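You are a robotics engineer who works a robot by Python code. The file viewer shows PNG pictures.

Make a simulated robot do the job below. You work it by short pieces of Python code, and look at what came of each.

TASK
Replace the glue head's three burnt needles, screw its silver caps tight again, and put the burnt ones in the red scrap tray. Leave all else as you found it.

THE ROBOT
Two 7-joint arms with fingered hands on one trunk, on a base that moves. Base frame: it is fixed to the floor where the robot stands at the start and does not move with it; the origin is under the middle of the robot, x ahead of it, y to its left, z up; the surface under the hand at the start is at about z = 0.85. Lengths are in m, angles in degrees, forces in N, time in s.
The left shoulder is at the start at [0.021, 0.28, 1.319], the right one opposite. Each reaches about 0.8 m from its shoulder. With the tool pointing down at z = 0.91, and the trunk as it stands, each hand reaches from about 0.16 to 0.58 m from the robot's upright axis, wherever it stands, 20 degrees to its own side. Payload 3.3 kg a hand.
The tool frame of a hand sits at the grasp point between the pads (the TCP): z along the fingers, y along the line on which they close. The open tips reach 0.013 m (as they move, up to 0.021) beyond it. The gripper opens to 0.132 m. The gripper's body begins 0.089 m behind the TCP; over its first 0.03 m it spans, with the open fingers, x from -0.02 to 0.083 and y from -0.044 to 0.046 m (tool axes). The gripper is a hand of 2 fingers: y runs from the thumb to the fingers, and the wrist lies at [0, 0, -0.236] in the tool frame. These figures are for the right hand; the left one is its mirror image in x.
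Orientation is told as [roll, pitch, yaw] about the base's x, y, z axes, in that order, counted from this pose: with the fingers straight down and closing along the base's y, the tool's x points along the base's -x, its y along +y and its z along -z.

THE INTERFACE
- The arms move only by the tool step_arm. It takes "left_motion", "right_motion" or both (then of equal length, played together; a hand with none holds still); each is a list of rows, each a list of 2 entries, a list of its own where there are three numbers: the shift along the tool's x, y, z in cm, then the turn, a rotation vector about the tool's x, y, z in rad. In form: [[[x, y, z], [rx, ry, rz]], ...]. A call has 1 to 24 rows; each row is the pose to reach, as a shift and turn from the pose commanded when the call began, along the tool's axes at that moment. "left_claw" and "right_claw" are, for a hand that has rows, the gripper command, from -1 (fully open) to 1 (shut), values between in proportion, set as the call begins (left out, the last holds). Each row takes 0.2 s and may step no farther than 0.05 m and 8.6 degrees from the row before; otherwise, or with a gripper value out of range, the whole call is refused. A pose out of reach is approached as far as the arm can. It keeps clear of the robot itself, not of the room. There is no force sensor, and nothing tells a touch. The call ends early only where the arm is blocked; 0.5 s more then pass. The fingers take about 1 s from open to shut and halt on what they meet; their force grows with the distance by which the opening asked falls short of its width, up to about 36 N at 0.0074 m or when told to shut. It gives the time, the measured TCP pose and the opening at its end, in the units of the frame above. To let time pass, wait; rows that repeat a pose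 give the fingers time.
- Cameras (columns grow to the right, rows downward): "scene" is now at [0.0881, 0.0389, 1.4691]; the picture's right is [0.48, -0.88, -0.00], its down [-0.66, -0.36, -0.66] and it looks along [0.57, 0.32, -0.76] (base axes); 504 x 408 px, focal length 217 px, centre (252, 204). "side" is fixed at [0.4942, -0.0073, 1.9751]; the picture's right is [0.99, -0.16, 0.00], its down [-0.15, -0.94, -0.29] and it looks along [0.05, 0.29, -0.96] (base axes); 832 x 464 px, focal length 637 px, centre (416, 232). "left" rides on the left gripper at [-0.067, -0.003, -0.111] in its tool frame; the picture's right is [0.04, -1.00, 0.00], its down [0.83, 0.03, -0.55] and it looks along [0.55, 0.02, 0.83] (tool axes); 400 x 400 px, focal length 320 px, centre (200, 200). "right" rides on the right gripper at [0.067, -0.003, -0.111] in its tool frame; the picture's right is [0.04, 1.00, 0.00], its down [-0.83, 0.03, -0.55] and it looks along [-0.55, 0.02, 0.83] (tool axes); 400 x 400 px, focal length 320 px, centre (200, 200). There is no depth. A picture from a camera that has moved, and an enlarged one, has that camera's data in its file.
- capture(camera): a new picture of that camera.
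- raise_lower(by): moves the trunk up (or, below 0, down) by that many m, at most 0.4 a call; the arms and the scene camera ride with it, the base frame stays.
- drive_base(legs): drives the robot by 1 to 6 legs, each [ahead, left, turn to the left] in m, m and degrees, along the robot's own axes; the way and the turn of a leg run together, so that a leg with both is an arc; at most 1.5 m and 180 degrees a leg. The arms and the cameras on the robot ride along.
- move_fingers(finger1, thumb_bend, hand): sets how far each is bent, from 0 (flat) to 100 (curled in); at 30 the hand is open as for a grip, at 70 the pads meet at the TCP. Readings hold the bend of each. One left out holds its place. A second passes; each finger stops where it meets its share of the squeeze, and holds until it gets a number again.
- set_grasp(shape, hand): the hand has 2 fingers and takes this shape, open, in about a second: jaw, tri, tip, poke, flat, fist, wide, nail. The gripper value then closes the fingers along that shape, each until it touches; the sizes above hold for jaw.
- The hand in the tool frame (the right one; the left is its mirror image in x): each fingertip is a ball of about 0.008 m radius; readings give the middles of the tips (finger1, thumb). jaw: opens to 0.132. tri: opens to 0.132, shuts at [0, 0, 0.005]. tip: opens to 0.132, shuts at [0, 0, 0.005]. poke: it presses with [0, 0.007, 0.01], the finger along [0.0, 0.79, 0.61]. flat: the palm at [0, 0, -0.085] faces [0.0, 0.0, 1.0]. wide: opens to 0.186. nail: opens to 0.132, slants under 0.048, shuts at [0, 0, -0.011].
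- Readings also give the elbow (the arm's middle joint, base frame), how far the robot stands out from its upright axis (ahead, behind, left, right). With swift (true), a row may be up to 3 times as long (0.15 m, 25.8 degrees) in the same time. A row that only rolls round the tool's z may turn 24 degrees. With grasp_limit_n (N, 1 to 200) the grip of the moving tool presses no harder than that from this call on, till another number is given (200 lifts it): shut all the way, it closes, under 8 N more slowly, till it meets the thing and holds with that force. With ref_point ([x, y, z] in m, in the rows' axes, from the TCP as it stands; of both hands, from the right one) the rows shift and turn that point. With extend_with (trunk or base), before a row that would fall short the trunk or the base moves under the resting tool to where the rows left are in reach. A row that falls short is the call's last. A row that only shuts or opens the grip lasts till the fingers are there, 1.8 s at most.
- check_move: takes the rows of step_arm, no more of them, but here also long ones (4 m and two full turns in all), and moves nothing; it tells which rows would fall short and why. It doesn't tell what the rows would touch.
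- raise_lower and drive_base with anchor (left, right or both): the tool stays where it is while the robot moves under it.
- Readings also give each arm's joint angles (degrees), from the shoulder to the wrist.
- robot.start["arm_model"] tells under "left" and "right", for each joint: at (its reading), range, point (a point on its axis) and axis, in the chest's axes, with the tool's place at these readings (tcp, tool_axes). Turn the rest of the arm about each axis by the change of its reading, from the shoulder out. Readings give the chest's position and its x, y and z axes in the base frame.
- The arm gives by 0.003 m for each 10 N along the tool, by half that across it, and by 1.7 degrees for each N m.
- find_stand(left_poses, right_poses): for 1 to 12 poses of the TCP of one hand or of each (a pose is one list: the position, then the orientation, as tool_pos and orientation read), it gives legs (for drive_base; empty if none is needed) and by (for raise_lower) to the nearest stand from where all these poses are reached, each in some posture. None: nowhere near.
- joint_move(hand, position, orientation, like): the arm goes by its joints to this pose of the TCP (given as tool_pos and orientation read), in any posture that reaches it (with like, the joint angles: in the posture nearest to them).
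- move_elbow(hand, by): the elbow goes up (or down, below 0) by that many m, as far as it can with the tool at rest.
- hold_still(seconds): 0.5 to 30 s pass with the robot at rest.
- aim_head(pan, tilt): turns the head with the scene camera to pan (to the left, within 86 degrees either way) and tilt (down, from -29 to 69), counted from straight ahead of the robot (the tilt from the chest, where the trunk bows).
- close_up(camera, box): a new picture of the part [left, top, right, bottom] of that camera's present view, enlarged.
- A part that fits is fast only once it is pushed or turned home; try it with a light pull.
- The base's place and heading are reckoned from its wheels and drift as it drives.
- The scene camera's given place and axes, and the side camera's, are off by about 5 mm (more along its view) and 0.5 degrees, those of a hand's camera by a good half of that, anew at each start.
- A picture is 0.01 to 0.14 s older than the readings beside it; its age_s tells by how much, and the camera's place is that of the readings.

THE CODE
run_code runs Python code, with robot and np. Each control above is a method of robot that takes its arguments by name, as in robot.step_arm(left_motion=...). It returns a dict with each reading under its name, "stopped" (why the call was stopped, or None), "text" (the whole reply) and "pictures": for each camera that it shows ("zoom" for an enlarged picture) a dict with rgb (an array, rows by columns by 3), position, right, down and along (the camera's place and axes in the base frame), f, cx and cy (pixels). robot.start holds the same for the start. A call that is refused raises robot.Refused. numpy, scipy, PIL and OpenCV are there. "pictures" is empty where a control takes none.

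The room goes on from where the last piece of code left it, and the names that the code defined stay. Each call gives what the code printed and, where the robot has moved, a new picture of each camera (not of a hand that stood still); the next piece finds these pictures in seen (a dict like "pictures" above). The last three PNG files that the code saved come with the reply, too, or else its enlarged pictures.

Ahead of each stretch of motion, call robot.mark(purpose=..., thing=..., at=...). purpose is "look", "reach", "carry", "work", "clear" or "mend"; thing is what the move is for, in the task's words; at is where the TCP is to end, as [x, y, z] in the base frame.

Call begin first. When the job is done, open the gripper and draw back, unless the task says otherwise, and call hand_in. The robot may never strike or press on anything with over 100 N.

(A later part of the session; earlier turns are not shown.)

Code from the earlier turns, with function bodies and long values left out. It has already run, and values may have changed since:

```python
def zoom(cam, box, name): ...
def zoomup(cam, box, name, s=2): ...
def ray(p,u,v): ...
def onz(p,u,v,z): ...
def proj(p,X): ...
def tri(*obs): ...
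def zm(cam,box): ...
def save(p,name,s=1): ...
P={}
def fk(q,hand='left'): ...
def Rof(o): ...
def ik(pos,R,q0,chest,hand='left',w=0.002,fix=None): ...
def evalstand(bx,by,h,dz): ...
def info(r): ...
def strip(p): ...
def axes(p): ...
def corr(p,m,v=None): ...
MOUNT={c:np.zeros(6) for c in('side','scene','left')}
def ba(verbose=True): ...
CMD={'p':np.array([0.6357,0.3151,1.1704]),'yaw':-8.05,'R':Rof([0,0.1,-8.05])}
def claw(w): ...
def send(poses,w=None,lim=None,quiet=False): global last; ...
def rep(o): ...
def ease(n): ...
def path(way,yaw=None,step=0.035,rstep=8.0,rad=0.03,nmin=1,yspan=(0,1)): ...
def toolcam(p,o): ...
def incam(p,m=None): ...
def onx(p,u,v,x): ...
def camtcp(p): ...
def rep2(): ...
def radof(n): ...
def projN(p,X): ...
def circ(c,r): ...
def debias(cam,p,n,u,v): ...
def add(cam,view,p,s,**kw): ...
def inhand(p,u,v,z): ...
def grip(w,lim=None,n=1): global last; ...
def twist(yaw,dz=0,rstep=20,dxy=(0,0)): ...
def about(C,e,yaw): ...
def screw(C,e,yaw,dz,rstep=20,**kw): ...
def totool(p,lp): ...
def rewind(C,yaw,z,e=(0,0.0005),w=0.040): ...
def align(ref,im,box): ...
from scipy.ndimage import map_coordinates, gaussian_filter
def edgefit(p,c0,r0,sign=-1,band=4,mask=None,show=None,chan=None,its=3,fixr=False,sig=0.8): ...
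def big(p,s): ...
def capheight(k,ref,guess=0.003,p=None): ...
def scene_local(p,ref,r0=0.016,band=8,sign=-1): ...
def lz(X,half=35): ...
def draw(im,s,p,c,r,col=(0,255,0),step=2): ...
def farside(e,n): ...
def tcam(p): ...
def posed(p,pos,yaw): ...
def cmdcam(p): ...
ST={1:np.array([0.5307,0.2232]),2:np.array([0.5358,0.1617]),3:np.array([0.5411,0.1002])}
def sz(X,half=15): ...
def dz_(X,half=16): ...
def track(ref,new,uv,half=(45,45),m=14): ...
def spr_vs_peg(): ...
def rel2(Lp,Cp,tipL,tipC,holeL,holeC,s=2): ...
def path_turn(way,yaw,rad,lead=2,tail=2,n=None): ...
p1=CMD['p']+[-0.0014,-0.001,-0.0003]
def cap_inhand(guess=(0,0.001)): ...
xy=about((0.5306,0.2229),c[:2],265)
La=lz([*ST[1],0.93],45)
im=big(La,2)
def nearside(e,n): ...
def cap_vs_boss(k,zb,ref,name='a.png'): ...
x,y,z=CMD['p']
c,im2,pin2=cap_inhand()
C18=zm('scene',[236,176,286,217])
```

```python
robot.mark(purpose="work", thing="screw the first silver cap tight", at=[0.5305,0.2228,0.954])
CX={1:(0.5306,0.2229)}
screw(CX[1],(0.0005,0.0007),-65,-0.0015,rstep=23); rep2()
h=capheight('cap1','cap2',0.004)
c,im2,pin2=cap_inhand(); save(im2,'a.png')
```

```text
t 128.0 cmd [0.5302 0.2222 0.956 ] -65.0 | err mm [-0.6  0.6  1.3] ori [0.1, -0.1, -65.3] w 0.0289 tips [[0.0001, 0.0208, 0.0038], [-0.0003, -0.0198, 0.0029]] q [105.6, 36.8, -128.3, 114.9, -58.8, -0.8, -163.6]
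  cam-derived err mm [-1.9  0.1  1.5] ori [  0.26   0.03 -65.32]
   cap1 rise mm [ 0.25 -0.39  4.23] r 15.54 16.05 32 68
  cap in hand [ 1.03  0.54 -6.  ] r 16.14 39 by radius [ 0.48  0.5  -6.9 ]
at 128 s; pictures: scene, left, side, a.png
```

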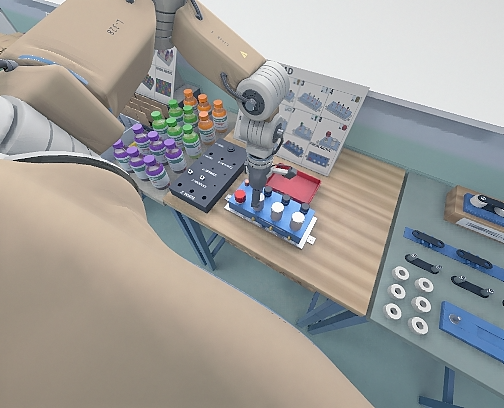

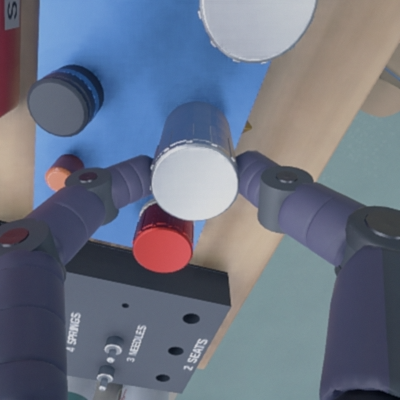

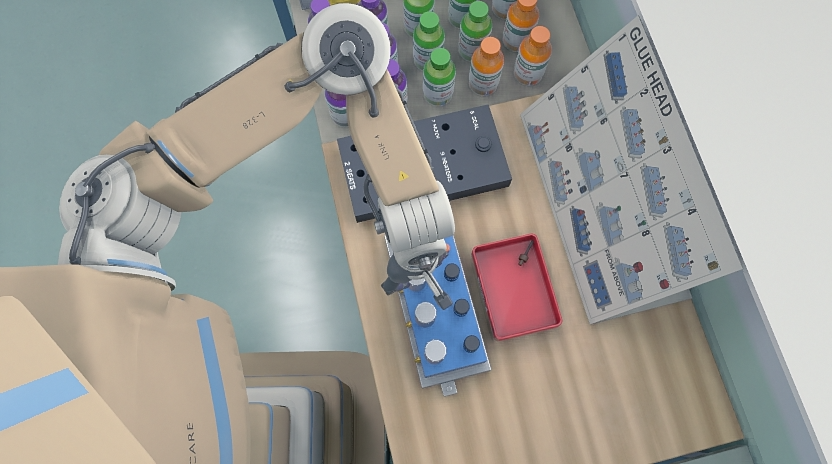

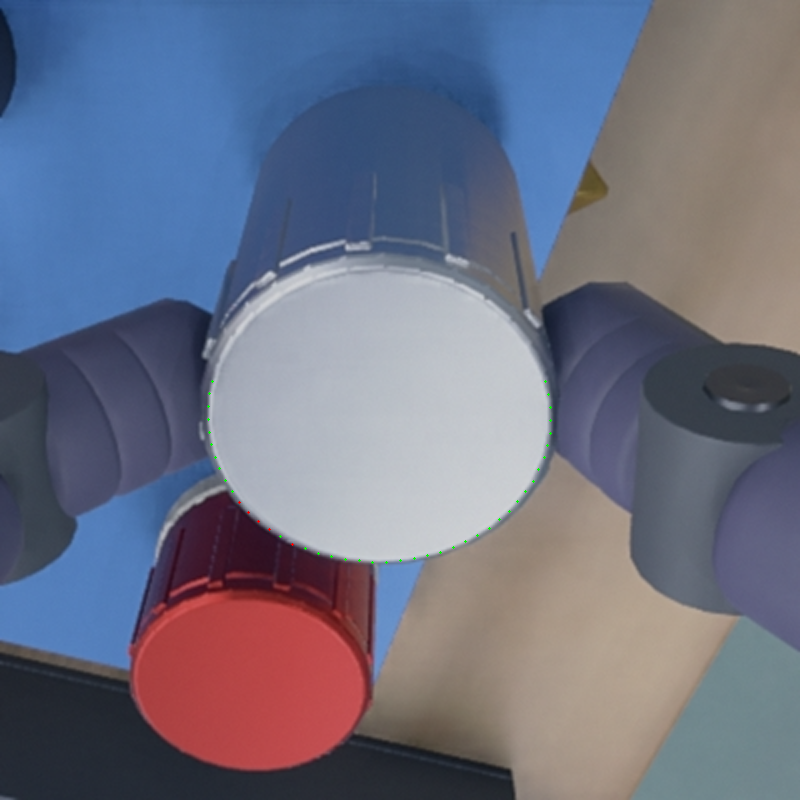

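```python
def stroke_cw(k,ref,zg,y_from,y_to,guess):
    rewind(CX[k],y_from,zg,e=(0.0003,0.0005))
    h=capheight('cap%d'%k,ref,guess)
    grip(0,lim=200)
    c,im,p0_=cap_inhand()
    screw(CX[k],(0.0004,0.0008),y_to,-0.002*(y_from-y_to)/360,rstep=23); rep2()
    c,im2,p1_=cap_inhand()
    return h,p0_,p1_
h,pa,pb=stroke_cw(1,'cap2',0.9570,265,-65,0.004)
assert 0.0035<h<0.0048
h,pc,pd=stroke_cw(1,'cap2',0.9558,265,-65,0.0023)
save(np.hstack([pa['rgb'],pb['rgb'],pc['rgb'],pd['rgb']]),'a.png')
```

```text
t 133.5 cmd [0.5301 0.2226 0.957 ] 265.0 | err mm [-0.2 -0.   2.6] ori [0.0, 0.2, -94.8] w 0.0409 tips [[0.0002, 0.0265, 0.0049], [-0.0004, -0.0288, 0.0045]] q [93.7, 41.9, -109.0, 113.5, -73.8, -4.5, 163.6]
   cap1 rise mm [-0.17  0.27  4.25] r 16.03 16.01 66 68
t 134.4 cmd [0.5301 0.2226 0.957 ] 265.0 | err mm [-0.7  0.6  0.5] ori [0.2, 0.3, -95.1] w 0.0281 tips [[-0.0005, 0.0221, 0.0049], [0.0001, -0.0224, 0.0046]] q [93.6, 41.8, -109.0, 113.5, -73.7, -4.7, 163.5]
  cap in hand [ 1.31 -0.06 -6.  ] r 16.09 41 by radius [ 0.97 -0.08 -6.56]
t 139.2 cmd [0.53   0.2222 0.9552] -65.0 | err mm [-0.6  0.7  1.2] ori [0.3, 0.2, -64.7] w 0.029 tips [[-0.0005, 0.0221, 0.0049], [-0.0005, -0.0211, 0.0025]] q [104.1, 37.7, -125.4, 115.0, -61.4, -1.4, -163.1]
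  cam-derived err mm [-0.9 -0.  -0.6] ori [  0.46   0.16 -64.79]
  cap in hand [ 1.24  0.56 -6.  ] r 16.05 38 by radius [ 1.04  0.55 -6.33]
t 145.1 cmd [0.5301 0.2226 0.9558] 265.0 | err mm [ 0.1 -1.4  0.6] ori [-0.1, 0.1, -95.1] w 0.0388 tips [[-0.0001, 0.0276, 0.0051], [-0.0003, -0.029, 0.0054]] q [94.3, 41.7, -110.2, 113.3, -72.7, -4.2, 163.2]
   cap1 rise mm [-0.18  0.27  2.41] r 16.03 16.02 67 69
t 146.2 cmd [0.5301 0.2226 0.9558] 265.0 | err mm [ 0.6 -0.8 -0.3] ori [0.0, 0.1, -95.1] w 0.0285 tips [[-0.0005, 0.0218, 0.0053], [-0.0002, -0.0213, 0.0037]] q [94.2, 41.7, -110.3, 113.3, -72.6, -4.4, 163.2]
  cap in hand [ 1.48  0.26 -6.  ] r 16.18 38 by radius [ 0.76  0.21 -7.17]
t 151.0 cmd [0.53   0.2222 0.954 ] -65.0 | err mm [-0.5  0.9  0.1] ori [0.2, 0.2, -64.8] w 0.0289 tips [[-0.0005, 0.0218, 0.0053], [-0.0002, -0.0213, 0.0037]] q [104.2, 37.1, -127.0, 114.6, -59.7, -1.5, -163.3]
  cam-derived err mm [-0.6  0.5 -1. ] ori [  0.36   0.24 -64.85]
  cap in hand [ 1.14  0.64 -6.  ] r 16.07 39 by radius [ 0.88  0.62 -6.42]
at 151 s; pictures: scene, left, side, a.png
```

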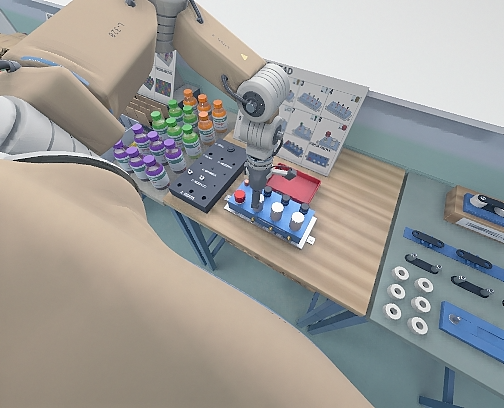

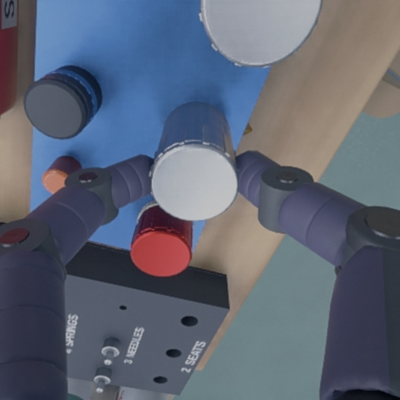

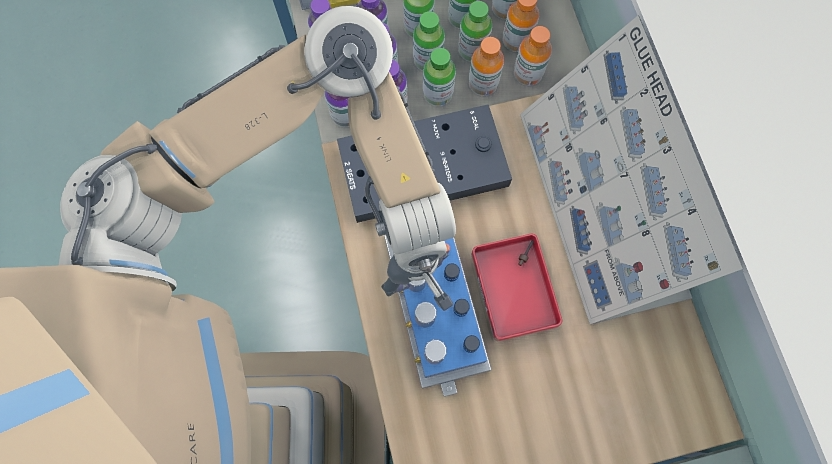

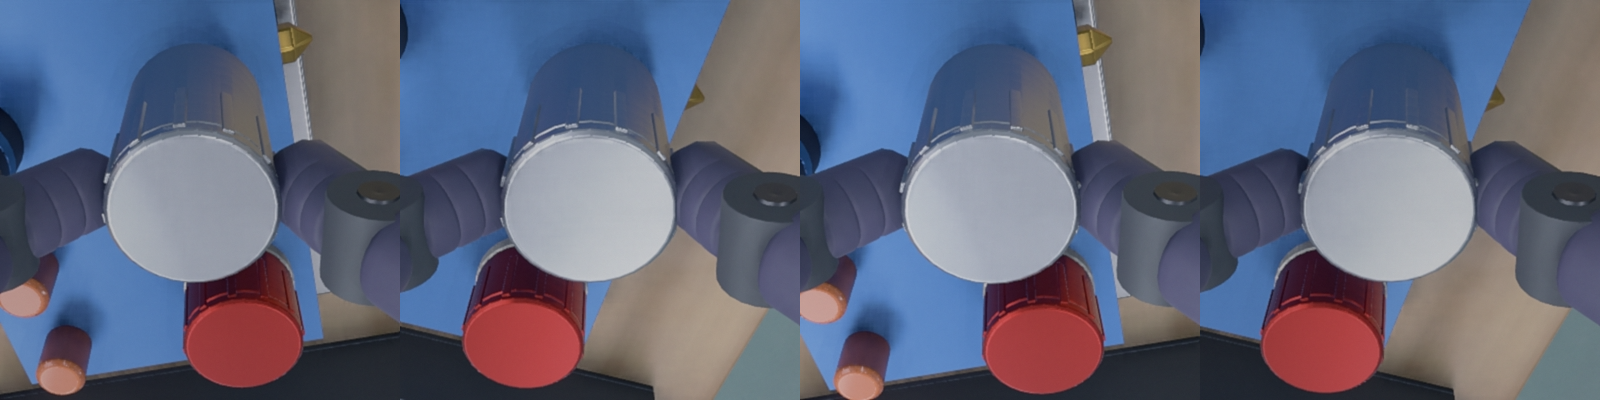

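```python
def ribphase(p,c):
    """angle (deg, mod 30) of the cap's ribs in the tool frame"""
    g=gaussian_filter(p['rgb'].astype(float).mean(2),0.7); best=None
    for dz in (0.0015,0.002,0.0025):
        a=np.radians(np.arange(120,240,0.5)); X=np.stack([c[0]+0.0173*np.cos(a),c[1]+0.0173*np.sin(a),0*a+c[2]+dz],1)
        uv=projN(p,X); v=map_coordinates(g,[uv[:,1]-.5,uv[:,0]-.5],order=1); v=v-gaussian_filter(v,25)
        z=(v*np.exp(1j*12*a)).mean()
        if best is None or abs(z)>abs(best): best=z
    return round(float(np.degrees(np.angle(best))/12%30),1),round(abs(best),1)
rewind(CX[1],85,0.9545,e=(0.0003,0.0005))
capheight('cap1','cap2',0.0006)
grip(0,lim=200)
c,im,p_=cap_inhand(); print(ribphase(p_,c)); pics=[p_]
for y in (0,-25,-45):
    screw(CX[1],(0.0006,0.0006),y,-0.002*(CMD['yaw']-y)/360 if y==0 else 0,rstep=20 if y==0 else 10); rep2()
    c,im,p_=cap_inhand(); print(ribphase(p_,c)); pics.append(p_); capheight('cap1','cap2',0.0)
save(np.hstack([p['rgb'][60:300,60:320] for p in pics]),'a.png',1.8)
```

```text
t 154.8 cmd [0.5311 0.2232 0.9545] 85.0 | err mm [-1.  -0.4  1.8] ori [0.1, 0.0, 85.1] w 0.0401 tips [[0.0004, 0.0277, 0.0043], [-0.0001, -0.0277, 0.004]] q [97.6, 41.0, -115.2, 113.6, -69.0, -3.0, -16.1]
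   cap1 rise mm [-0.19  0.29  0.56] r 16.01 16.0 66 68
t 155.9 cmd [0.5311 0.2232 0.9545] 85.0 | err mm [-0.1  1.9  0.9] ori [0.1, -0.1, 85.1] w 0.0299 tips [[-0.0003, 0.0208, 0.0048], [0.0, -0.0212, 0.0034]] q [97.5, 40.9, -115.3, 113.5, -69.0, -3.1, -16.2]
  cap in hand [ 1.04 -0.16 -6.  ] r 15.83 41 by radius [ 1.73 -0.13 -4.86]
(16.0, np.float64(5.0))
t 157.4 cmd [0.5312 0.2223 0.954 ] 0.0 | err mm [-0.7 -0.4  1.5] ori [0.2, -0.2, 0.2] w 0.0295 tips [[-0.0004, 0.0222, 0.0041], [0.0, -0.0212, 0.0034]] q [102.1, 38.5, -122.5, 114.3, -63.6, -1.9, -99.1]
  cam-derived err mm [-0.8  0.4 -1.1] ori [ 0.36 -0.15  0.  ]
  cap in hand [ 0.5   0.24 -6.  ] r 15.84 42 by radius [ 1.14  0.28 -4.94]
(25.8, np.float64(7.7))
   cap1 rise mm [-0.19  0.29  0.09] r 16.0 16.03 70 66
t 158.5 cmd [0.5309 0.2221 0.954 ] -25.0 | err mm [-0.5 -0.2  1.1] ori [0.0, 0.0, -24.4] w 0.0295 tips [[0.0003, 0.0215, 0.0042], [0.0, -0.0212, 0.0034]] q [102.9, 38.4, -124.0, 114.2, -62.2, -1.4, -123.9]
  cam-derived err mm [-0.9  0.3 -0.2] ori [  0.06   0.11 -24.47]
  cap in hand [ 0.79 -0.02 -6.  ] r 15.83 41 by radius [ 1.46  0.02 -4.9 ]
(21.9, np.float64(6.7))
   cap1 rise mm [-0.29  0.44 -0.05] r 16.0 16.02 56 67
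t 159.4 cmd [0.5306 0.2221 0.954 ] -45.0 | err mm [ 0.1 -0.4  1.3] ori [0.2, 0.0, -43.7] w 0.0294 tips [[0.0003, 0.0215, 0.0042], [0.0, -0.0212, 0.0034]] q [104.1, 37.4, -126.3, 114.4, -60.3, -1.3, -142.7]
  cam-derived err mm [0.4 0.1 0.4] ori [  0.17   0.02 -43.87]
  cap in hand [ 1.37 -0.31 -6.  ] r 15.77 38 by radius [ 2.28 -0.27 -4.51]
(18.5, np.float64(12.9))
   cap1 rise mm [-0.15  0.23 -0.28] r 16.16 16.03 30 69
at 159 s; pictures: scene, left, side, a.png
```

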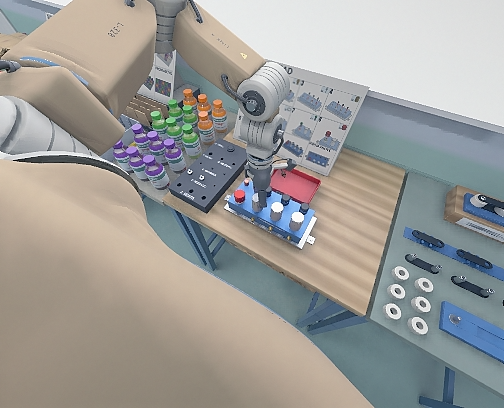

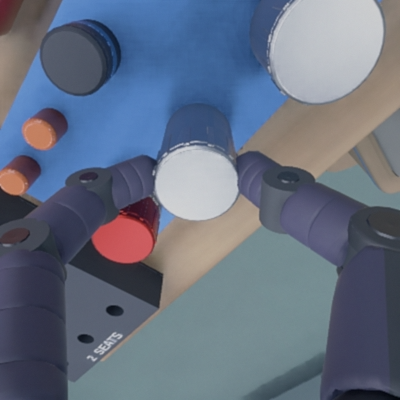

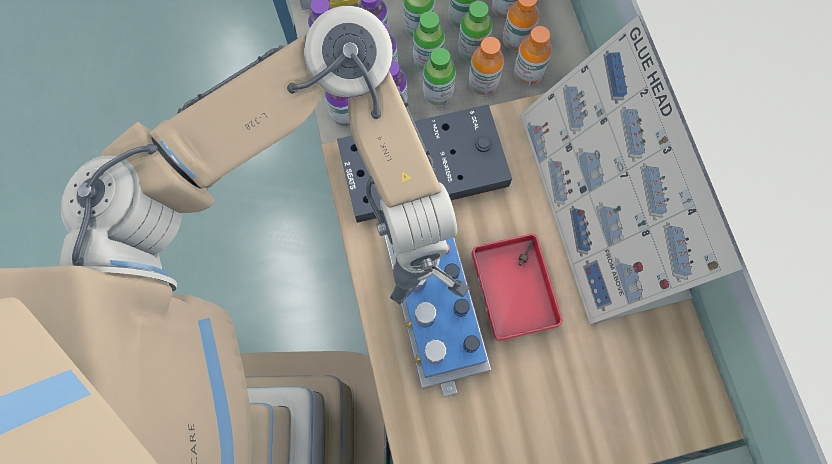

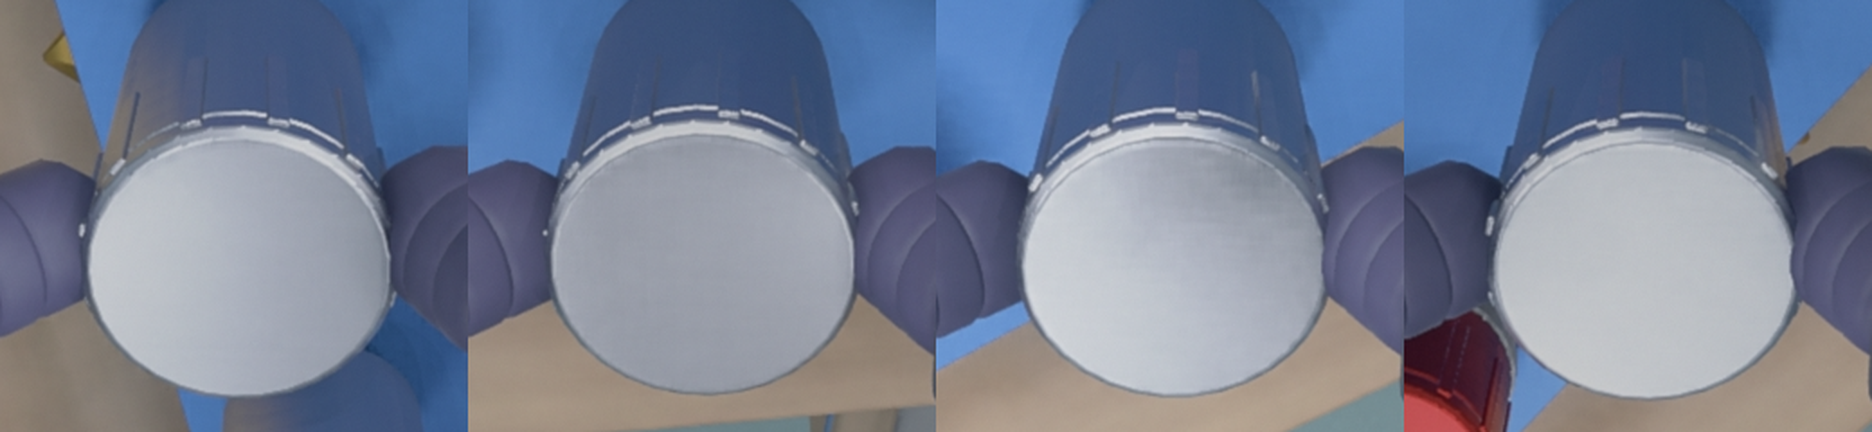

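```python
screw(CX[1],(0.0006,0.0006),-60,0,rstep=10); rep2()
c,im,p_=cap_inhand(); pics.append(p_)
save(np.hstack([p['rgb'][60:300,60:320] for p in pics[-2:]]),'a.png',3)
```

```text
t 160.2 cmd [0.5304 0.2221 0.954 ] -60.0 | err mm [ 3.2 -5.2  0.5] ori [0.4, -0.6, -59.2] w 0.0282 tips [[-0.0001, 0.0196, 0.0036], [0.0001, -0.0203, 0.0027]] q [104.7, 37.1, -127.2, 114.9, -59.1, -1.8, -157.5]
  cam-derived err mm [ 2.3 -4.3  1.1] ori [  0.46  -0.57 -59.31]
  cap in hand [ 6.08  0.17 -6.  ] r 15.82 37 by radius [ 6.86  0.21 -4.82]
at 160 s; pictures: scene, left, side, a.png
```

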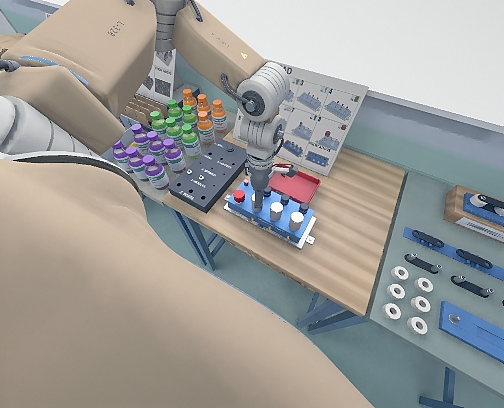

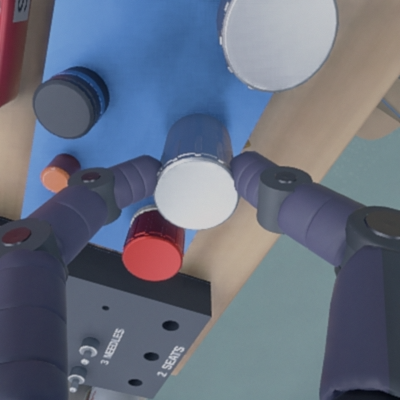

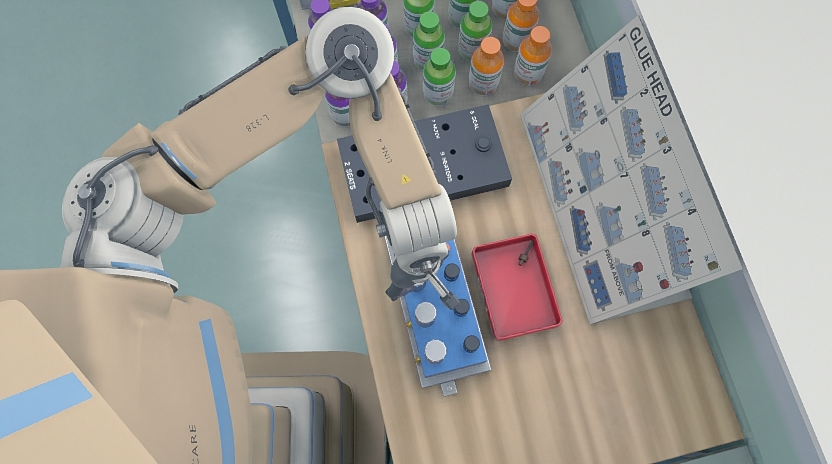

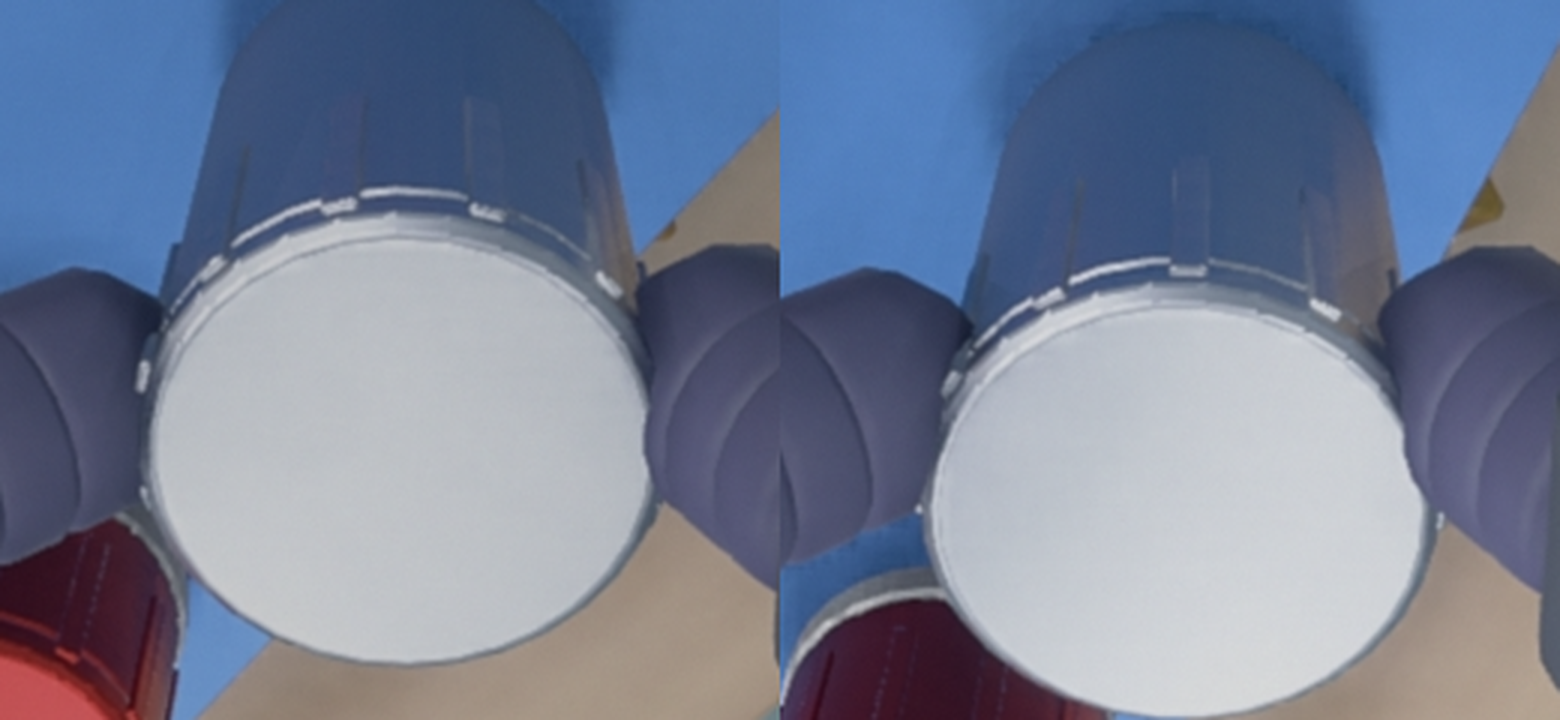

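```python
robot.mark(purpose="clear", thing="first silver cap", at=[0.5304,0.2221,0.98])
p0=CMD['p'].copy()
send([(p0,-60),(p0+[0,0,0.002],-60)],w=0.046)
CX[2]=(0.5357,0.1614); CX[3]=(0.5410,0.0999)
robot.mark(purpose="reach", thing="second silver cap", at=[0.5357,0.1614,0.9545])
xy=about(CX[2],(0.0003,0.0005),-68)
send(path([[p0[0],p0[1],0.988],[xy[0],xy[1],0.988],[xy[0],xy[1],0.9545]],yaw=-68,rad=[0.016,0.016],step=0.022)); rep2()
def cap_open(k,z):
    La=cmdcam(zm('left',[100,80,300,280])); im=big(La,2)
    c,r_,n=edgefit(La,[*CX[k],z],0.016,band=10,mask=farside,show=(im,2),its=4); print('cap at',c,round(r_*1000,2),n,'rel',np.round((c-CMD['p'])*1000,2)); return c,im
c,im=cap_open(2,0.9594); save(im,'a.png')
capheight('cap1','cap3',0.0)
```

```text
t 161.5 cmd [0.5304 0.2221 0.956 ] -60 | err mm [-0.7 -0.6  2. ] ori [0.3, -0.2, -59.8] w 0.0452 tips [[0.0012, 0.0311, 0.0053], [-0.0003, -0.0301, 0.0047]] q [105.1, 37.4, -127.3, 115.1, -59.5, -1.2, -158.3]
t 163.5 cmd [0.5353 0.1609 0.9545] -68.0 | err mm [ 0.5 -1.   1.8] ori [0.1, -0.1, -67.8] w 0.046 tips [[0.0012, 0.0311, 0.0053], [0.0005, -0.0318, 0.0047]] q [104.2, 25.5, -125.2, 110.3, -58.5, 1.9, -158.5]
  cam-derived err mm [-1.6  0.   0.4] ori [  0.14  -0.02 -67.88]
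cap at [0.5355 0.1618 0.9594] 15.98 42 rel [0.16 0.84 4.9 ]
   cap1 rise mm [-0.36  0.55  0.06] r 16.02 16.02 68 70
at 163 s; pictures: scene, left, side, a.png
```

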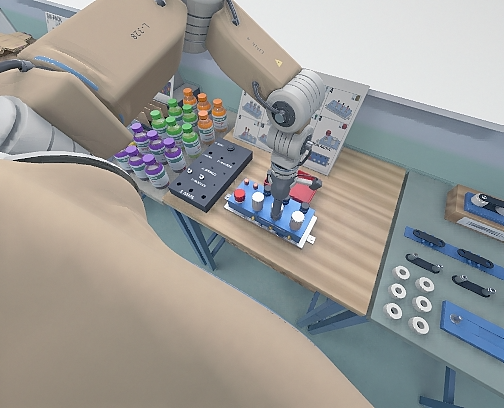

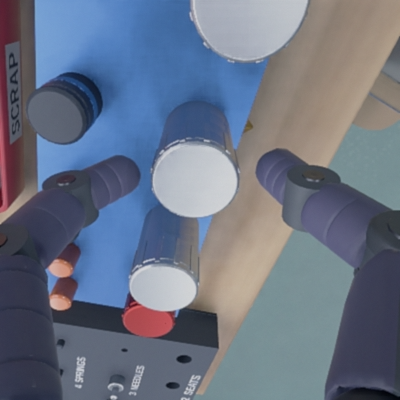

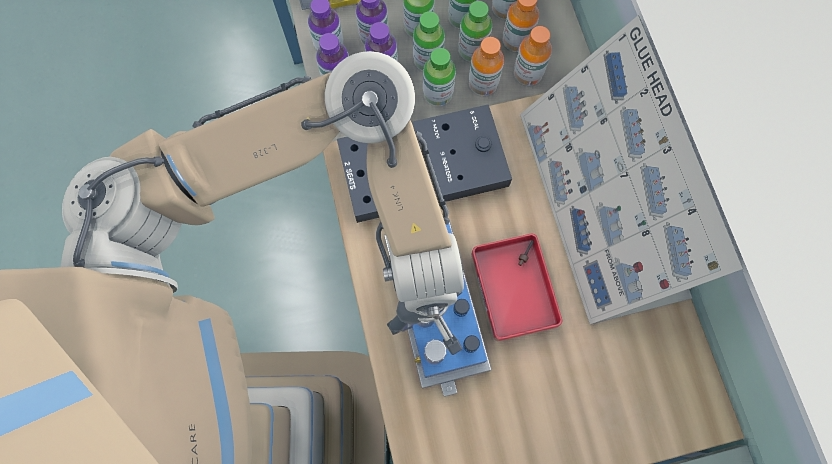

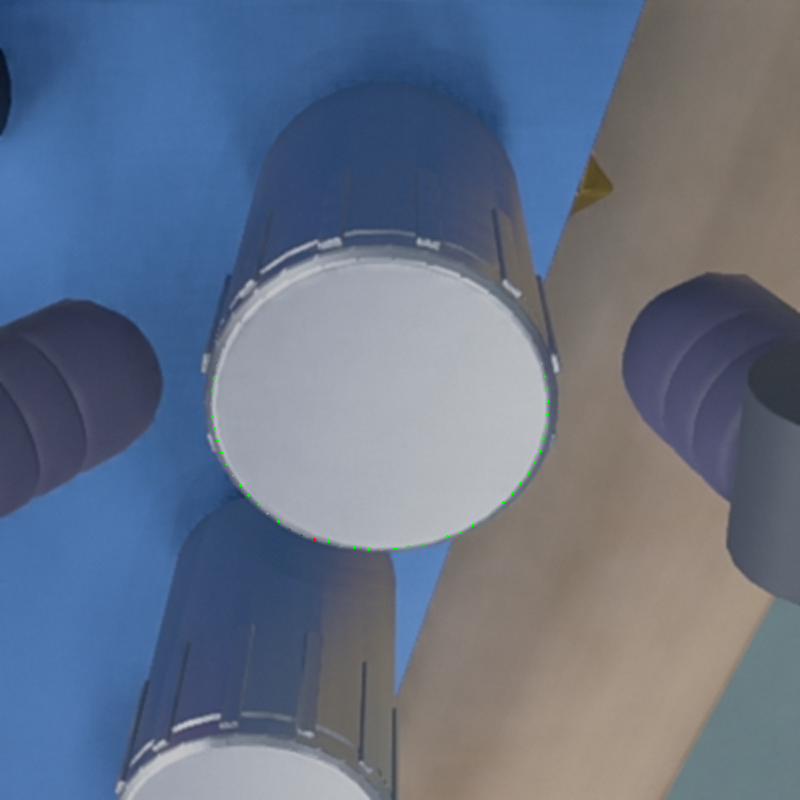

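```python
robot.mark(purpose="work", thing="unscrew the second silver cap", at=[0.5357,0.1614,0.964])
grip(0,lim=200)
c,im,pa=cap_inhand()
E=(0.0004,0.0007)
screw(CX[2],E,258,0.0018,rstep=23); rep2()
c,im,pb=cap_inhand()
capheight('cap2','cap3',0.0018)
save(np.hstack([pa['rgb'],pb['rgb']]),'a.png',1.5)
```

```text
t 165.0 cmd [0.5353 0.1609 0.9545] -68.0 | err mm [ 0.2 -0.8  0.8] ori [0.1, -0.1, -67.8] w 0.029 tips [[0.0002, 0.0217, 0.0038], [0.0007, -0.0207, 0.0036]] q [104.1, 25.3, -125.1, 110.1, -58.5, 1.9, -158.3]
  cap in hand [ 1.93  0.79 -6.  ] r 15.75 42 by radius [ 2.97  0.86 -4.33]
t 169.2 cmd [0.5349 0.1612 0.9563] 258.0 | err mm [-0.1 -2.4  1.1] ori [-0.1, 0.0, -102.1] w 0.0289 tips [[0.0002, 0.0217, 0.0038], [0.0007, -0.0207, 0.0036]] q [91.2, 30.0, -106.3, 107.3, -74.6, -4.0, 162.6]
  cam-derived err mm [-1.4 -1.9 -0.3] ori [  -0.03    0.1  -102.09]
  cap in hand [ 2.41  0.52 -6.  ] r 15.87 38 by radius [ 2.95  0.55 -5.12]
   cap2 rise mm [-0.09  0.2   1.93] r 15.89 15.98 53 68
at 169 s; pictures: scene, left, side, a.png
```

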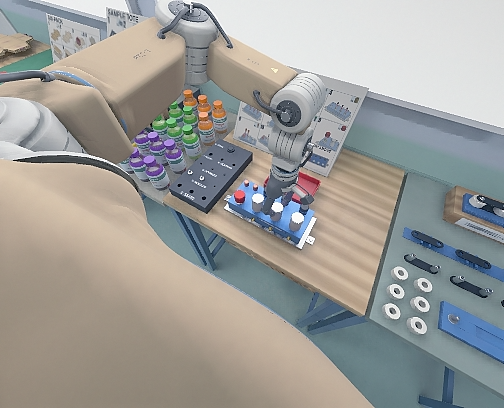

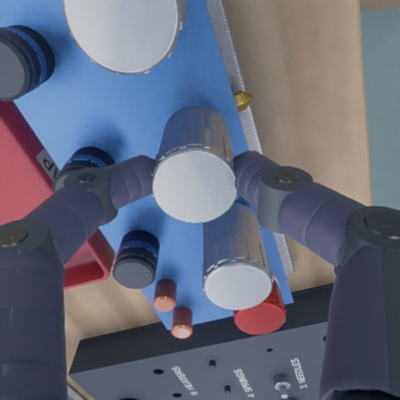

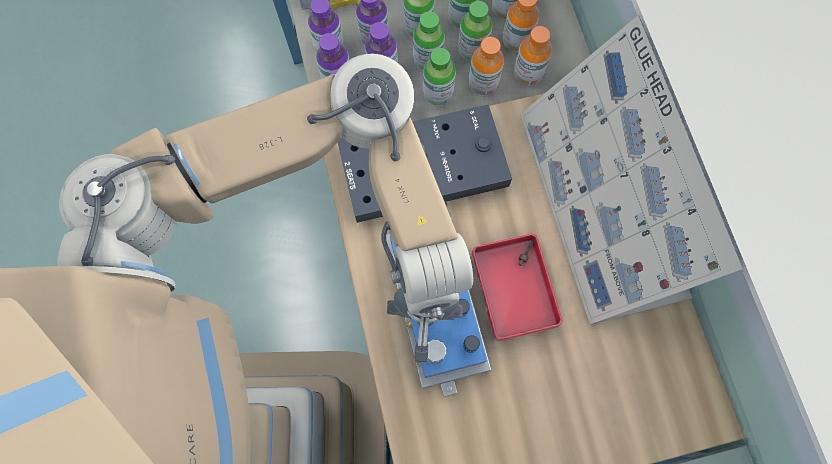

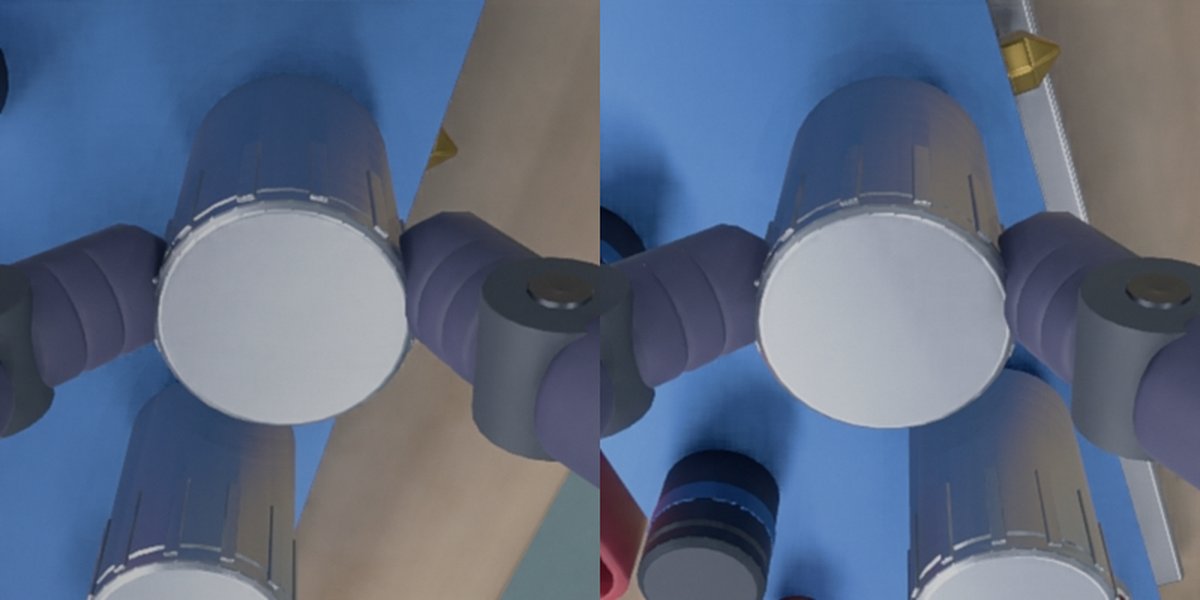

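```python
def stroke_ccw(k,ref,zg,y_from,y_to,guess,pull=0.0):
    rewind(CX[k],y_from,zg,e=(-0.0003,0.0005))
    grip(0,lim=200)
    c,im,p0_=cap_inhand()
    # keep the true axis: in-hand offset at the gripping height
    ex=float(np.clip(c[0]-0.0006,-0.0015,0.0015)) 
    screw(CX[k],(ex,0.0007),y_to,0.002*(y_to-y_from)/360+pull,rstep=23); rep2()
    c,im2,p1_=cap_inhand()
    h=capheight('cap%d'%k,ref,guess)
    return h,p0_,p1_
h,pa,pb=stroke_ccw(2,'cap3',0.9560,-72,258,0.0037)
assert 0.003<h<0.0045
h,pc,pd=stroke_ccw(2,'cap3',0.9577,-72,258,0.0055)
assert 0.005<h<0.0063
h,pe,pf=stroke_ccw(2,'cap3',0.9593,-45,95,0.009,pull=0.003)
save(np.hstack([p['rgb'] for p in (pa,pb,pc,pd,pe,pf)]),'a.png',0.8)
```

```text
t 174.4 cmd [0.5351 0.1615 0.956 ] -72.0 | err mm [ 1.  -1.1  1.4] ori [0.0, 0.2, -71.9] w 0.0411 tips [[0.0004, 0.0276, 0.0052], [0.0, -0.0277, 0.0046]] q [105.3, 24.0, -128.1, 109.9, -55.9, 2.5, -161.9]
t 175.5 cmd [0.5351 0.1615 0.956 ] -72.0 | err mm [-0.7 -1.   0.8] ori [0.1, 0.2, -71.6] w 0.0301 tips [[0.0002, 0.0201, 0.0033], [-0.0005, -0.0211, 0.0031]] q [105.2, 24.0, -128.1, 109.9, -55.8, 2.4, -161.7]
  cap in hand [ 0.6   0.37 -6.  ] r 15.88 43 by radius [ 1.06  0.4  -5.23]
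t 179.7 cmd [0.535  0.1615 0.9578] 258.0 | err mm [-0.5 -1.6  0.8] ori [0.0, -0.2, -101.7] w 0.0295 tips [[0.0002, 0.0201, 0.0033], [-0.0005, -0.0211, 0.0031]] q [92.8, 30.1, -108.8, 107.8, -72.5, -3.4, 163.1]
  cam-derived err mm [-0.2 -0.1 -0.2] ori [   0.03   -0.05 -101.77]
  cap in hand [ 0.39  0.32 -6.  ] r 15.97 38 by radius [ 0.52  0.33 -5.78]
   cap2 rise mm [-0.13  0.3   3.7 ] r 15.95 16.01 62 71
t 185.0 cmd [0.5351 0.1615 0.9577] -72.0 | err mm [-0.4  0.1  2.1] ori [0.3, 0.2, -72.2] w 0.0402 tips [[0.0008, 0.0276, 0.0048], [0.0, -0.0283, 0.0049]] q [106.7, 23.0, -130.5, 110.1, -53.6, 3.0, -161.6]
t 186.8 cmd [0.5351 0.1615 0.9577] -72.0 | err mm [-0.4  0.1  0.5] ori [0.3, 0.3, -72.1] w 0.0283 tips [[0.0003, 0.0214, 0.0052], [0.0006, -0.0191, 0.0043]] q [106.6, 23.0, -130.5, 110.3, -53.6, 2.8, -161.3]
  cap in hand [ 0.38  0.54 -6.  ] r 15.89 39 by radius [ 0.81  0.57 -5.27]
t 191.1 cmd [0.5351 0.1618 0.9595] 258.0 | err mm [-0.4  0.5  0.6] ori [0.1, 0.0, -101.7] w 0.0282 tips [[0.0002, 0.021, 0.0045], [0.0006, -0.0191, 0.0043]] q [92.3, 30.5, -106.8, 108.1, -74.3, -3.4, 163.2]
  cam-derived err mm [-0.8 -0.2 -0.6] ori [  -0.01   -0.14 -101.62]
  cap in hand [ 0.2   0.39 -6.  ] r 15.91 37 by radius [ 0.55  0.41 -5.42]
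   cap2 rise mm [-0.15  0.35  5.56] r 15.97 15.99 64 70
t 196.7 cmd [0.5351 0.1613 0.9593] -45.0 | err mm [-0.2  1.2  1.1] ori [0.1, 0.1, -44.6] w 0.0402 tips [[-0.0005, 0.0272, 0.005], [0.0008, -0.0278, 0.0032]] q [104.6, 25.0, -126.3, 109.9, -57.6, 2.3, -135.3]
t 198.4 cmd [0.5351 0.1613 0.9593] -45.0 | err mm [-0.4  1.   0.3] ori [0.1, 0.2, -44.5] w 0.0308 tips [[0.0003, 0.0216, 0.0034], [-0.0004, -0.0212, 0.0026]] q [104.5, 24.9, -126.3, 110.0, -57.6, 2.1, -135.1]
  cap in hand [-0.42  0.05 -6.  ] r 15.89 42 by radius [ 0.02  0.08 -5.25]
t 200.6 cmd [0.5365 0.1604 0.9631] 95.0 | err mm [ 0.1 -0.1  2. ] ori [0.0, -0.1, 95.4] w 0.0308 tips [[0.0003, 0.0216, 0.0034], [-0.0004, -0.0212, 0.0026]] q [96.0, 29.4, -111.3, 108.2, -70.9, -1.0, 1.0]
  cam-derived err mm [-0.9 -0.3  1. ] ori [ 0.14 -0.06 95.35]
  cap in hand [-0.25  0.12 -6.  ] r 15.97 35 by radius [-0.12  0.13 -5.78]
   cap2 rise mm [-0.15  0.33 11.57] r 16.0 15.99 32 69
at 201 s; pictures: scene, left, side, a.png
```

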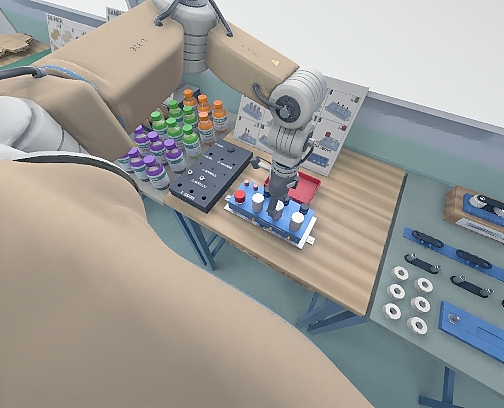

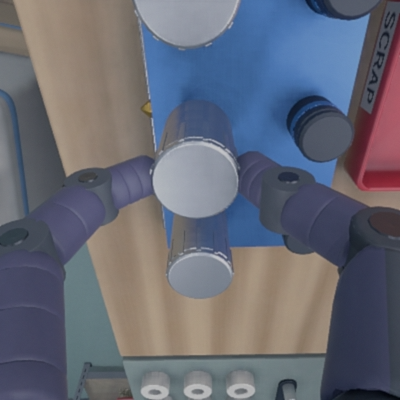

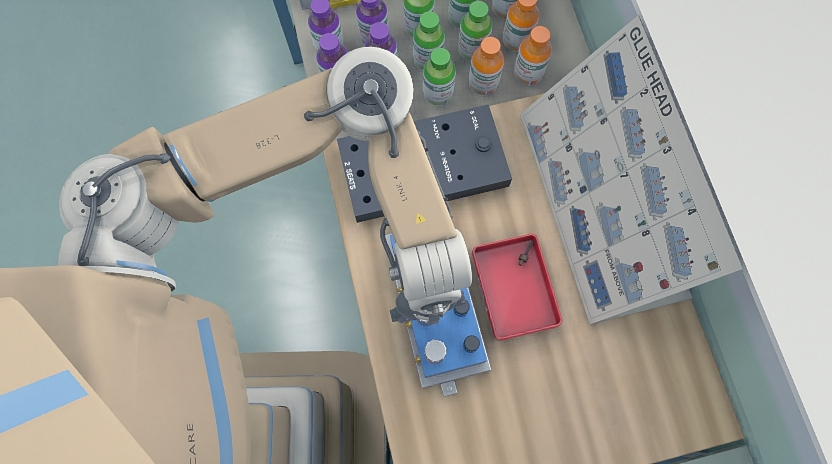

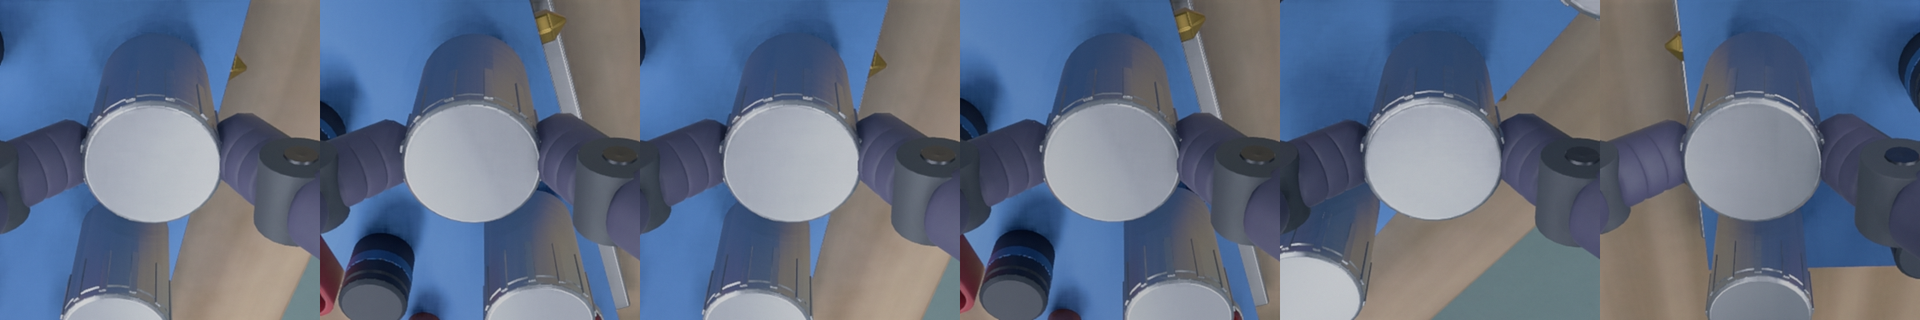

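```python
robot.mark(purpose="carry", thing="second silver cap, to the free spot on the table", at=[0.680,0.330,0.895])
x,y,z=CMD['p']
pp=path([[x,y,1.03],[0.68,0.33,1.015],[0.68,0.33,0.905],[0.68,0.33,0.8948]],rad=[0.018,0.05,0.002],step=0.03)
print(len(pp),np.round([p[2] for p,_ in pp],3))
pp=pp[:-1]+[(np.array([0.68,0.33,0.899]),95),(np.array([0.68,0.33,0.8948]),95)]
send(pp); rep2()
c,im,pb=cap_inhand(); save(im,'a.png')
save(sz([0.68,0.33,0.88],18),'b.png',1.5)
Cst2=sz([*CX[2],0.93],15); save(Cst2,'c.png',2)
Sst2=dz_([*CX[2],0.93],16)
```

```text
17 [0.976 0.992 1.011 1.028 1.028 1.026 1.024 1.022 1.02  1.018 1.01  0.989 0.965 0.943 0.924 0.908 0.895]
t 205.2 cmd [0.68   0.33   0.8948] 95 | err mm [-1.   1.3  1.9] ori [0.2, -0.1, 95.2] w 0.0308 tips [[0.0003, 0.0216, 0.0034], [-0.0004, -0.0212, 0.0026]] q [87.3, 30.4, -126.9, 51.2, -56.7, 20.7, -48.9]
  cam-derived err mm [-1.9 -2.3  2.4] ori [ 0.26  0.04 95.22]
  cap in hand [ 0.07  0.11 -6.  ] r 15.97 40 by radius [ 0.2   0.12 -5.79]
at 205 s; pictures: scene, left, side, a.png, b.png, c.png
```

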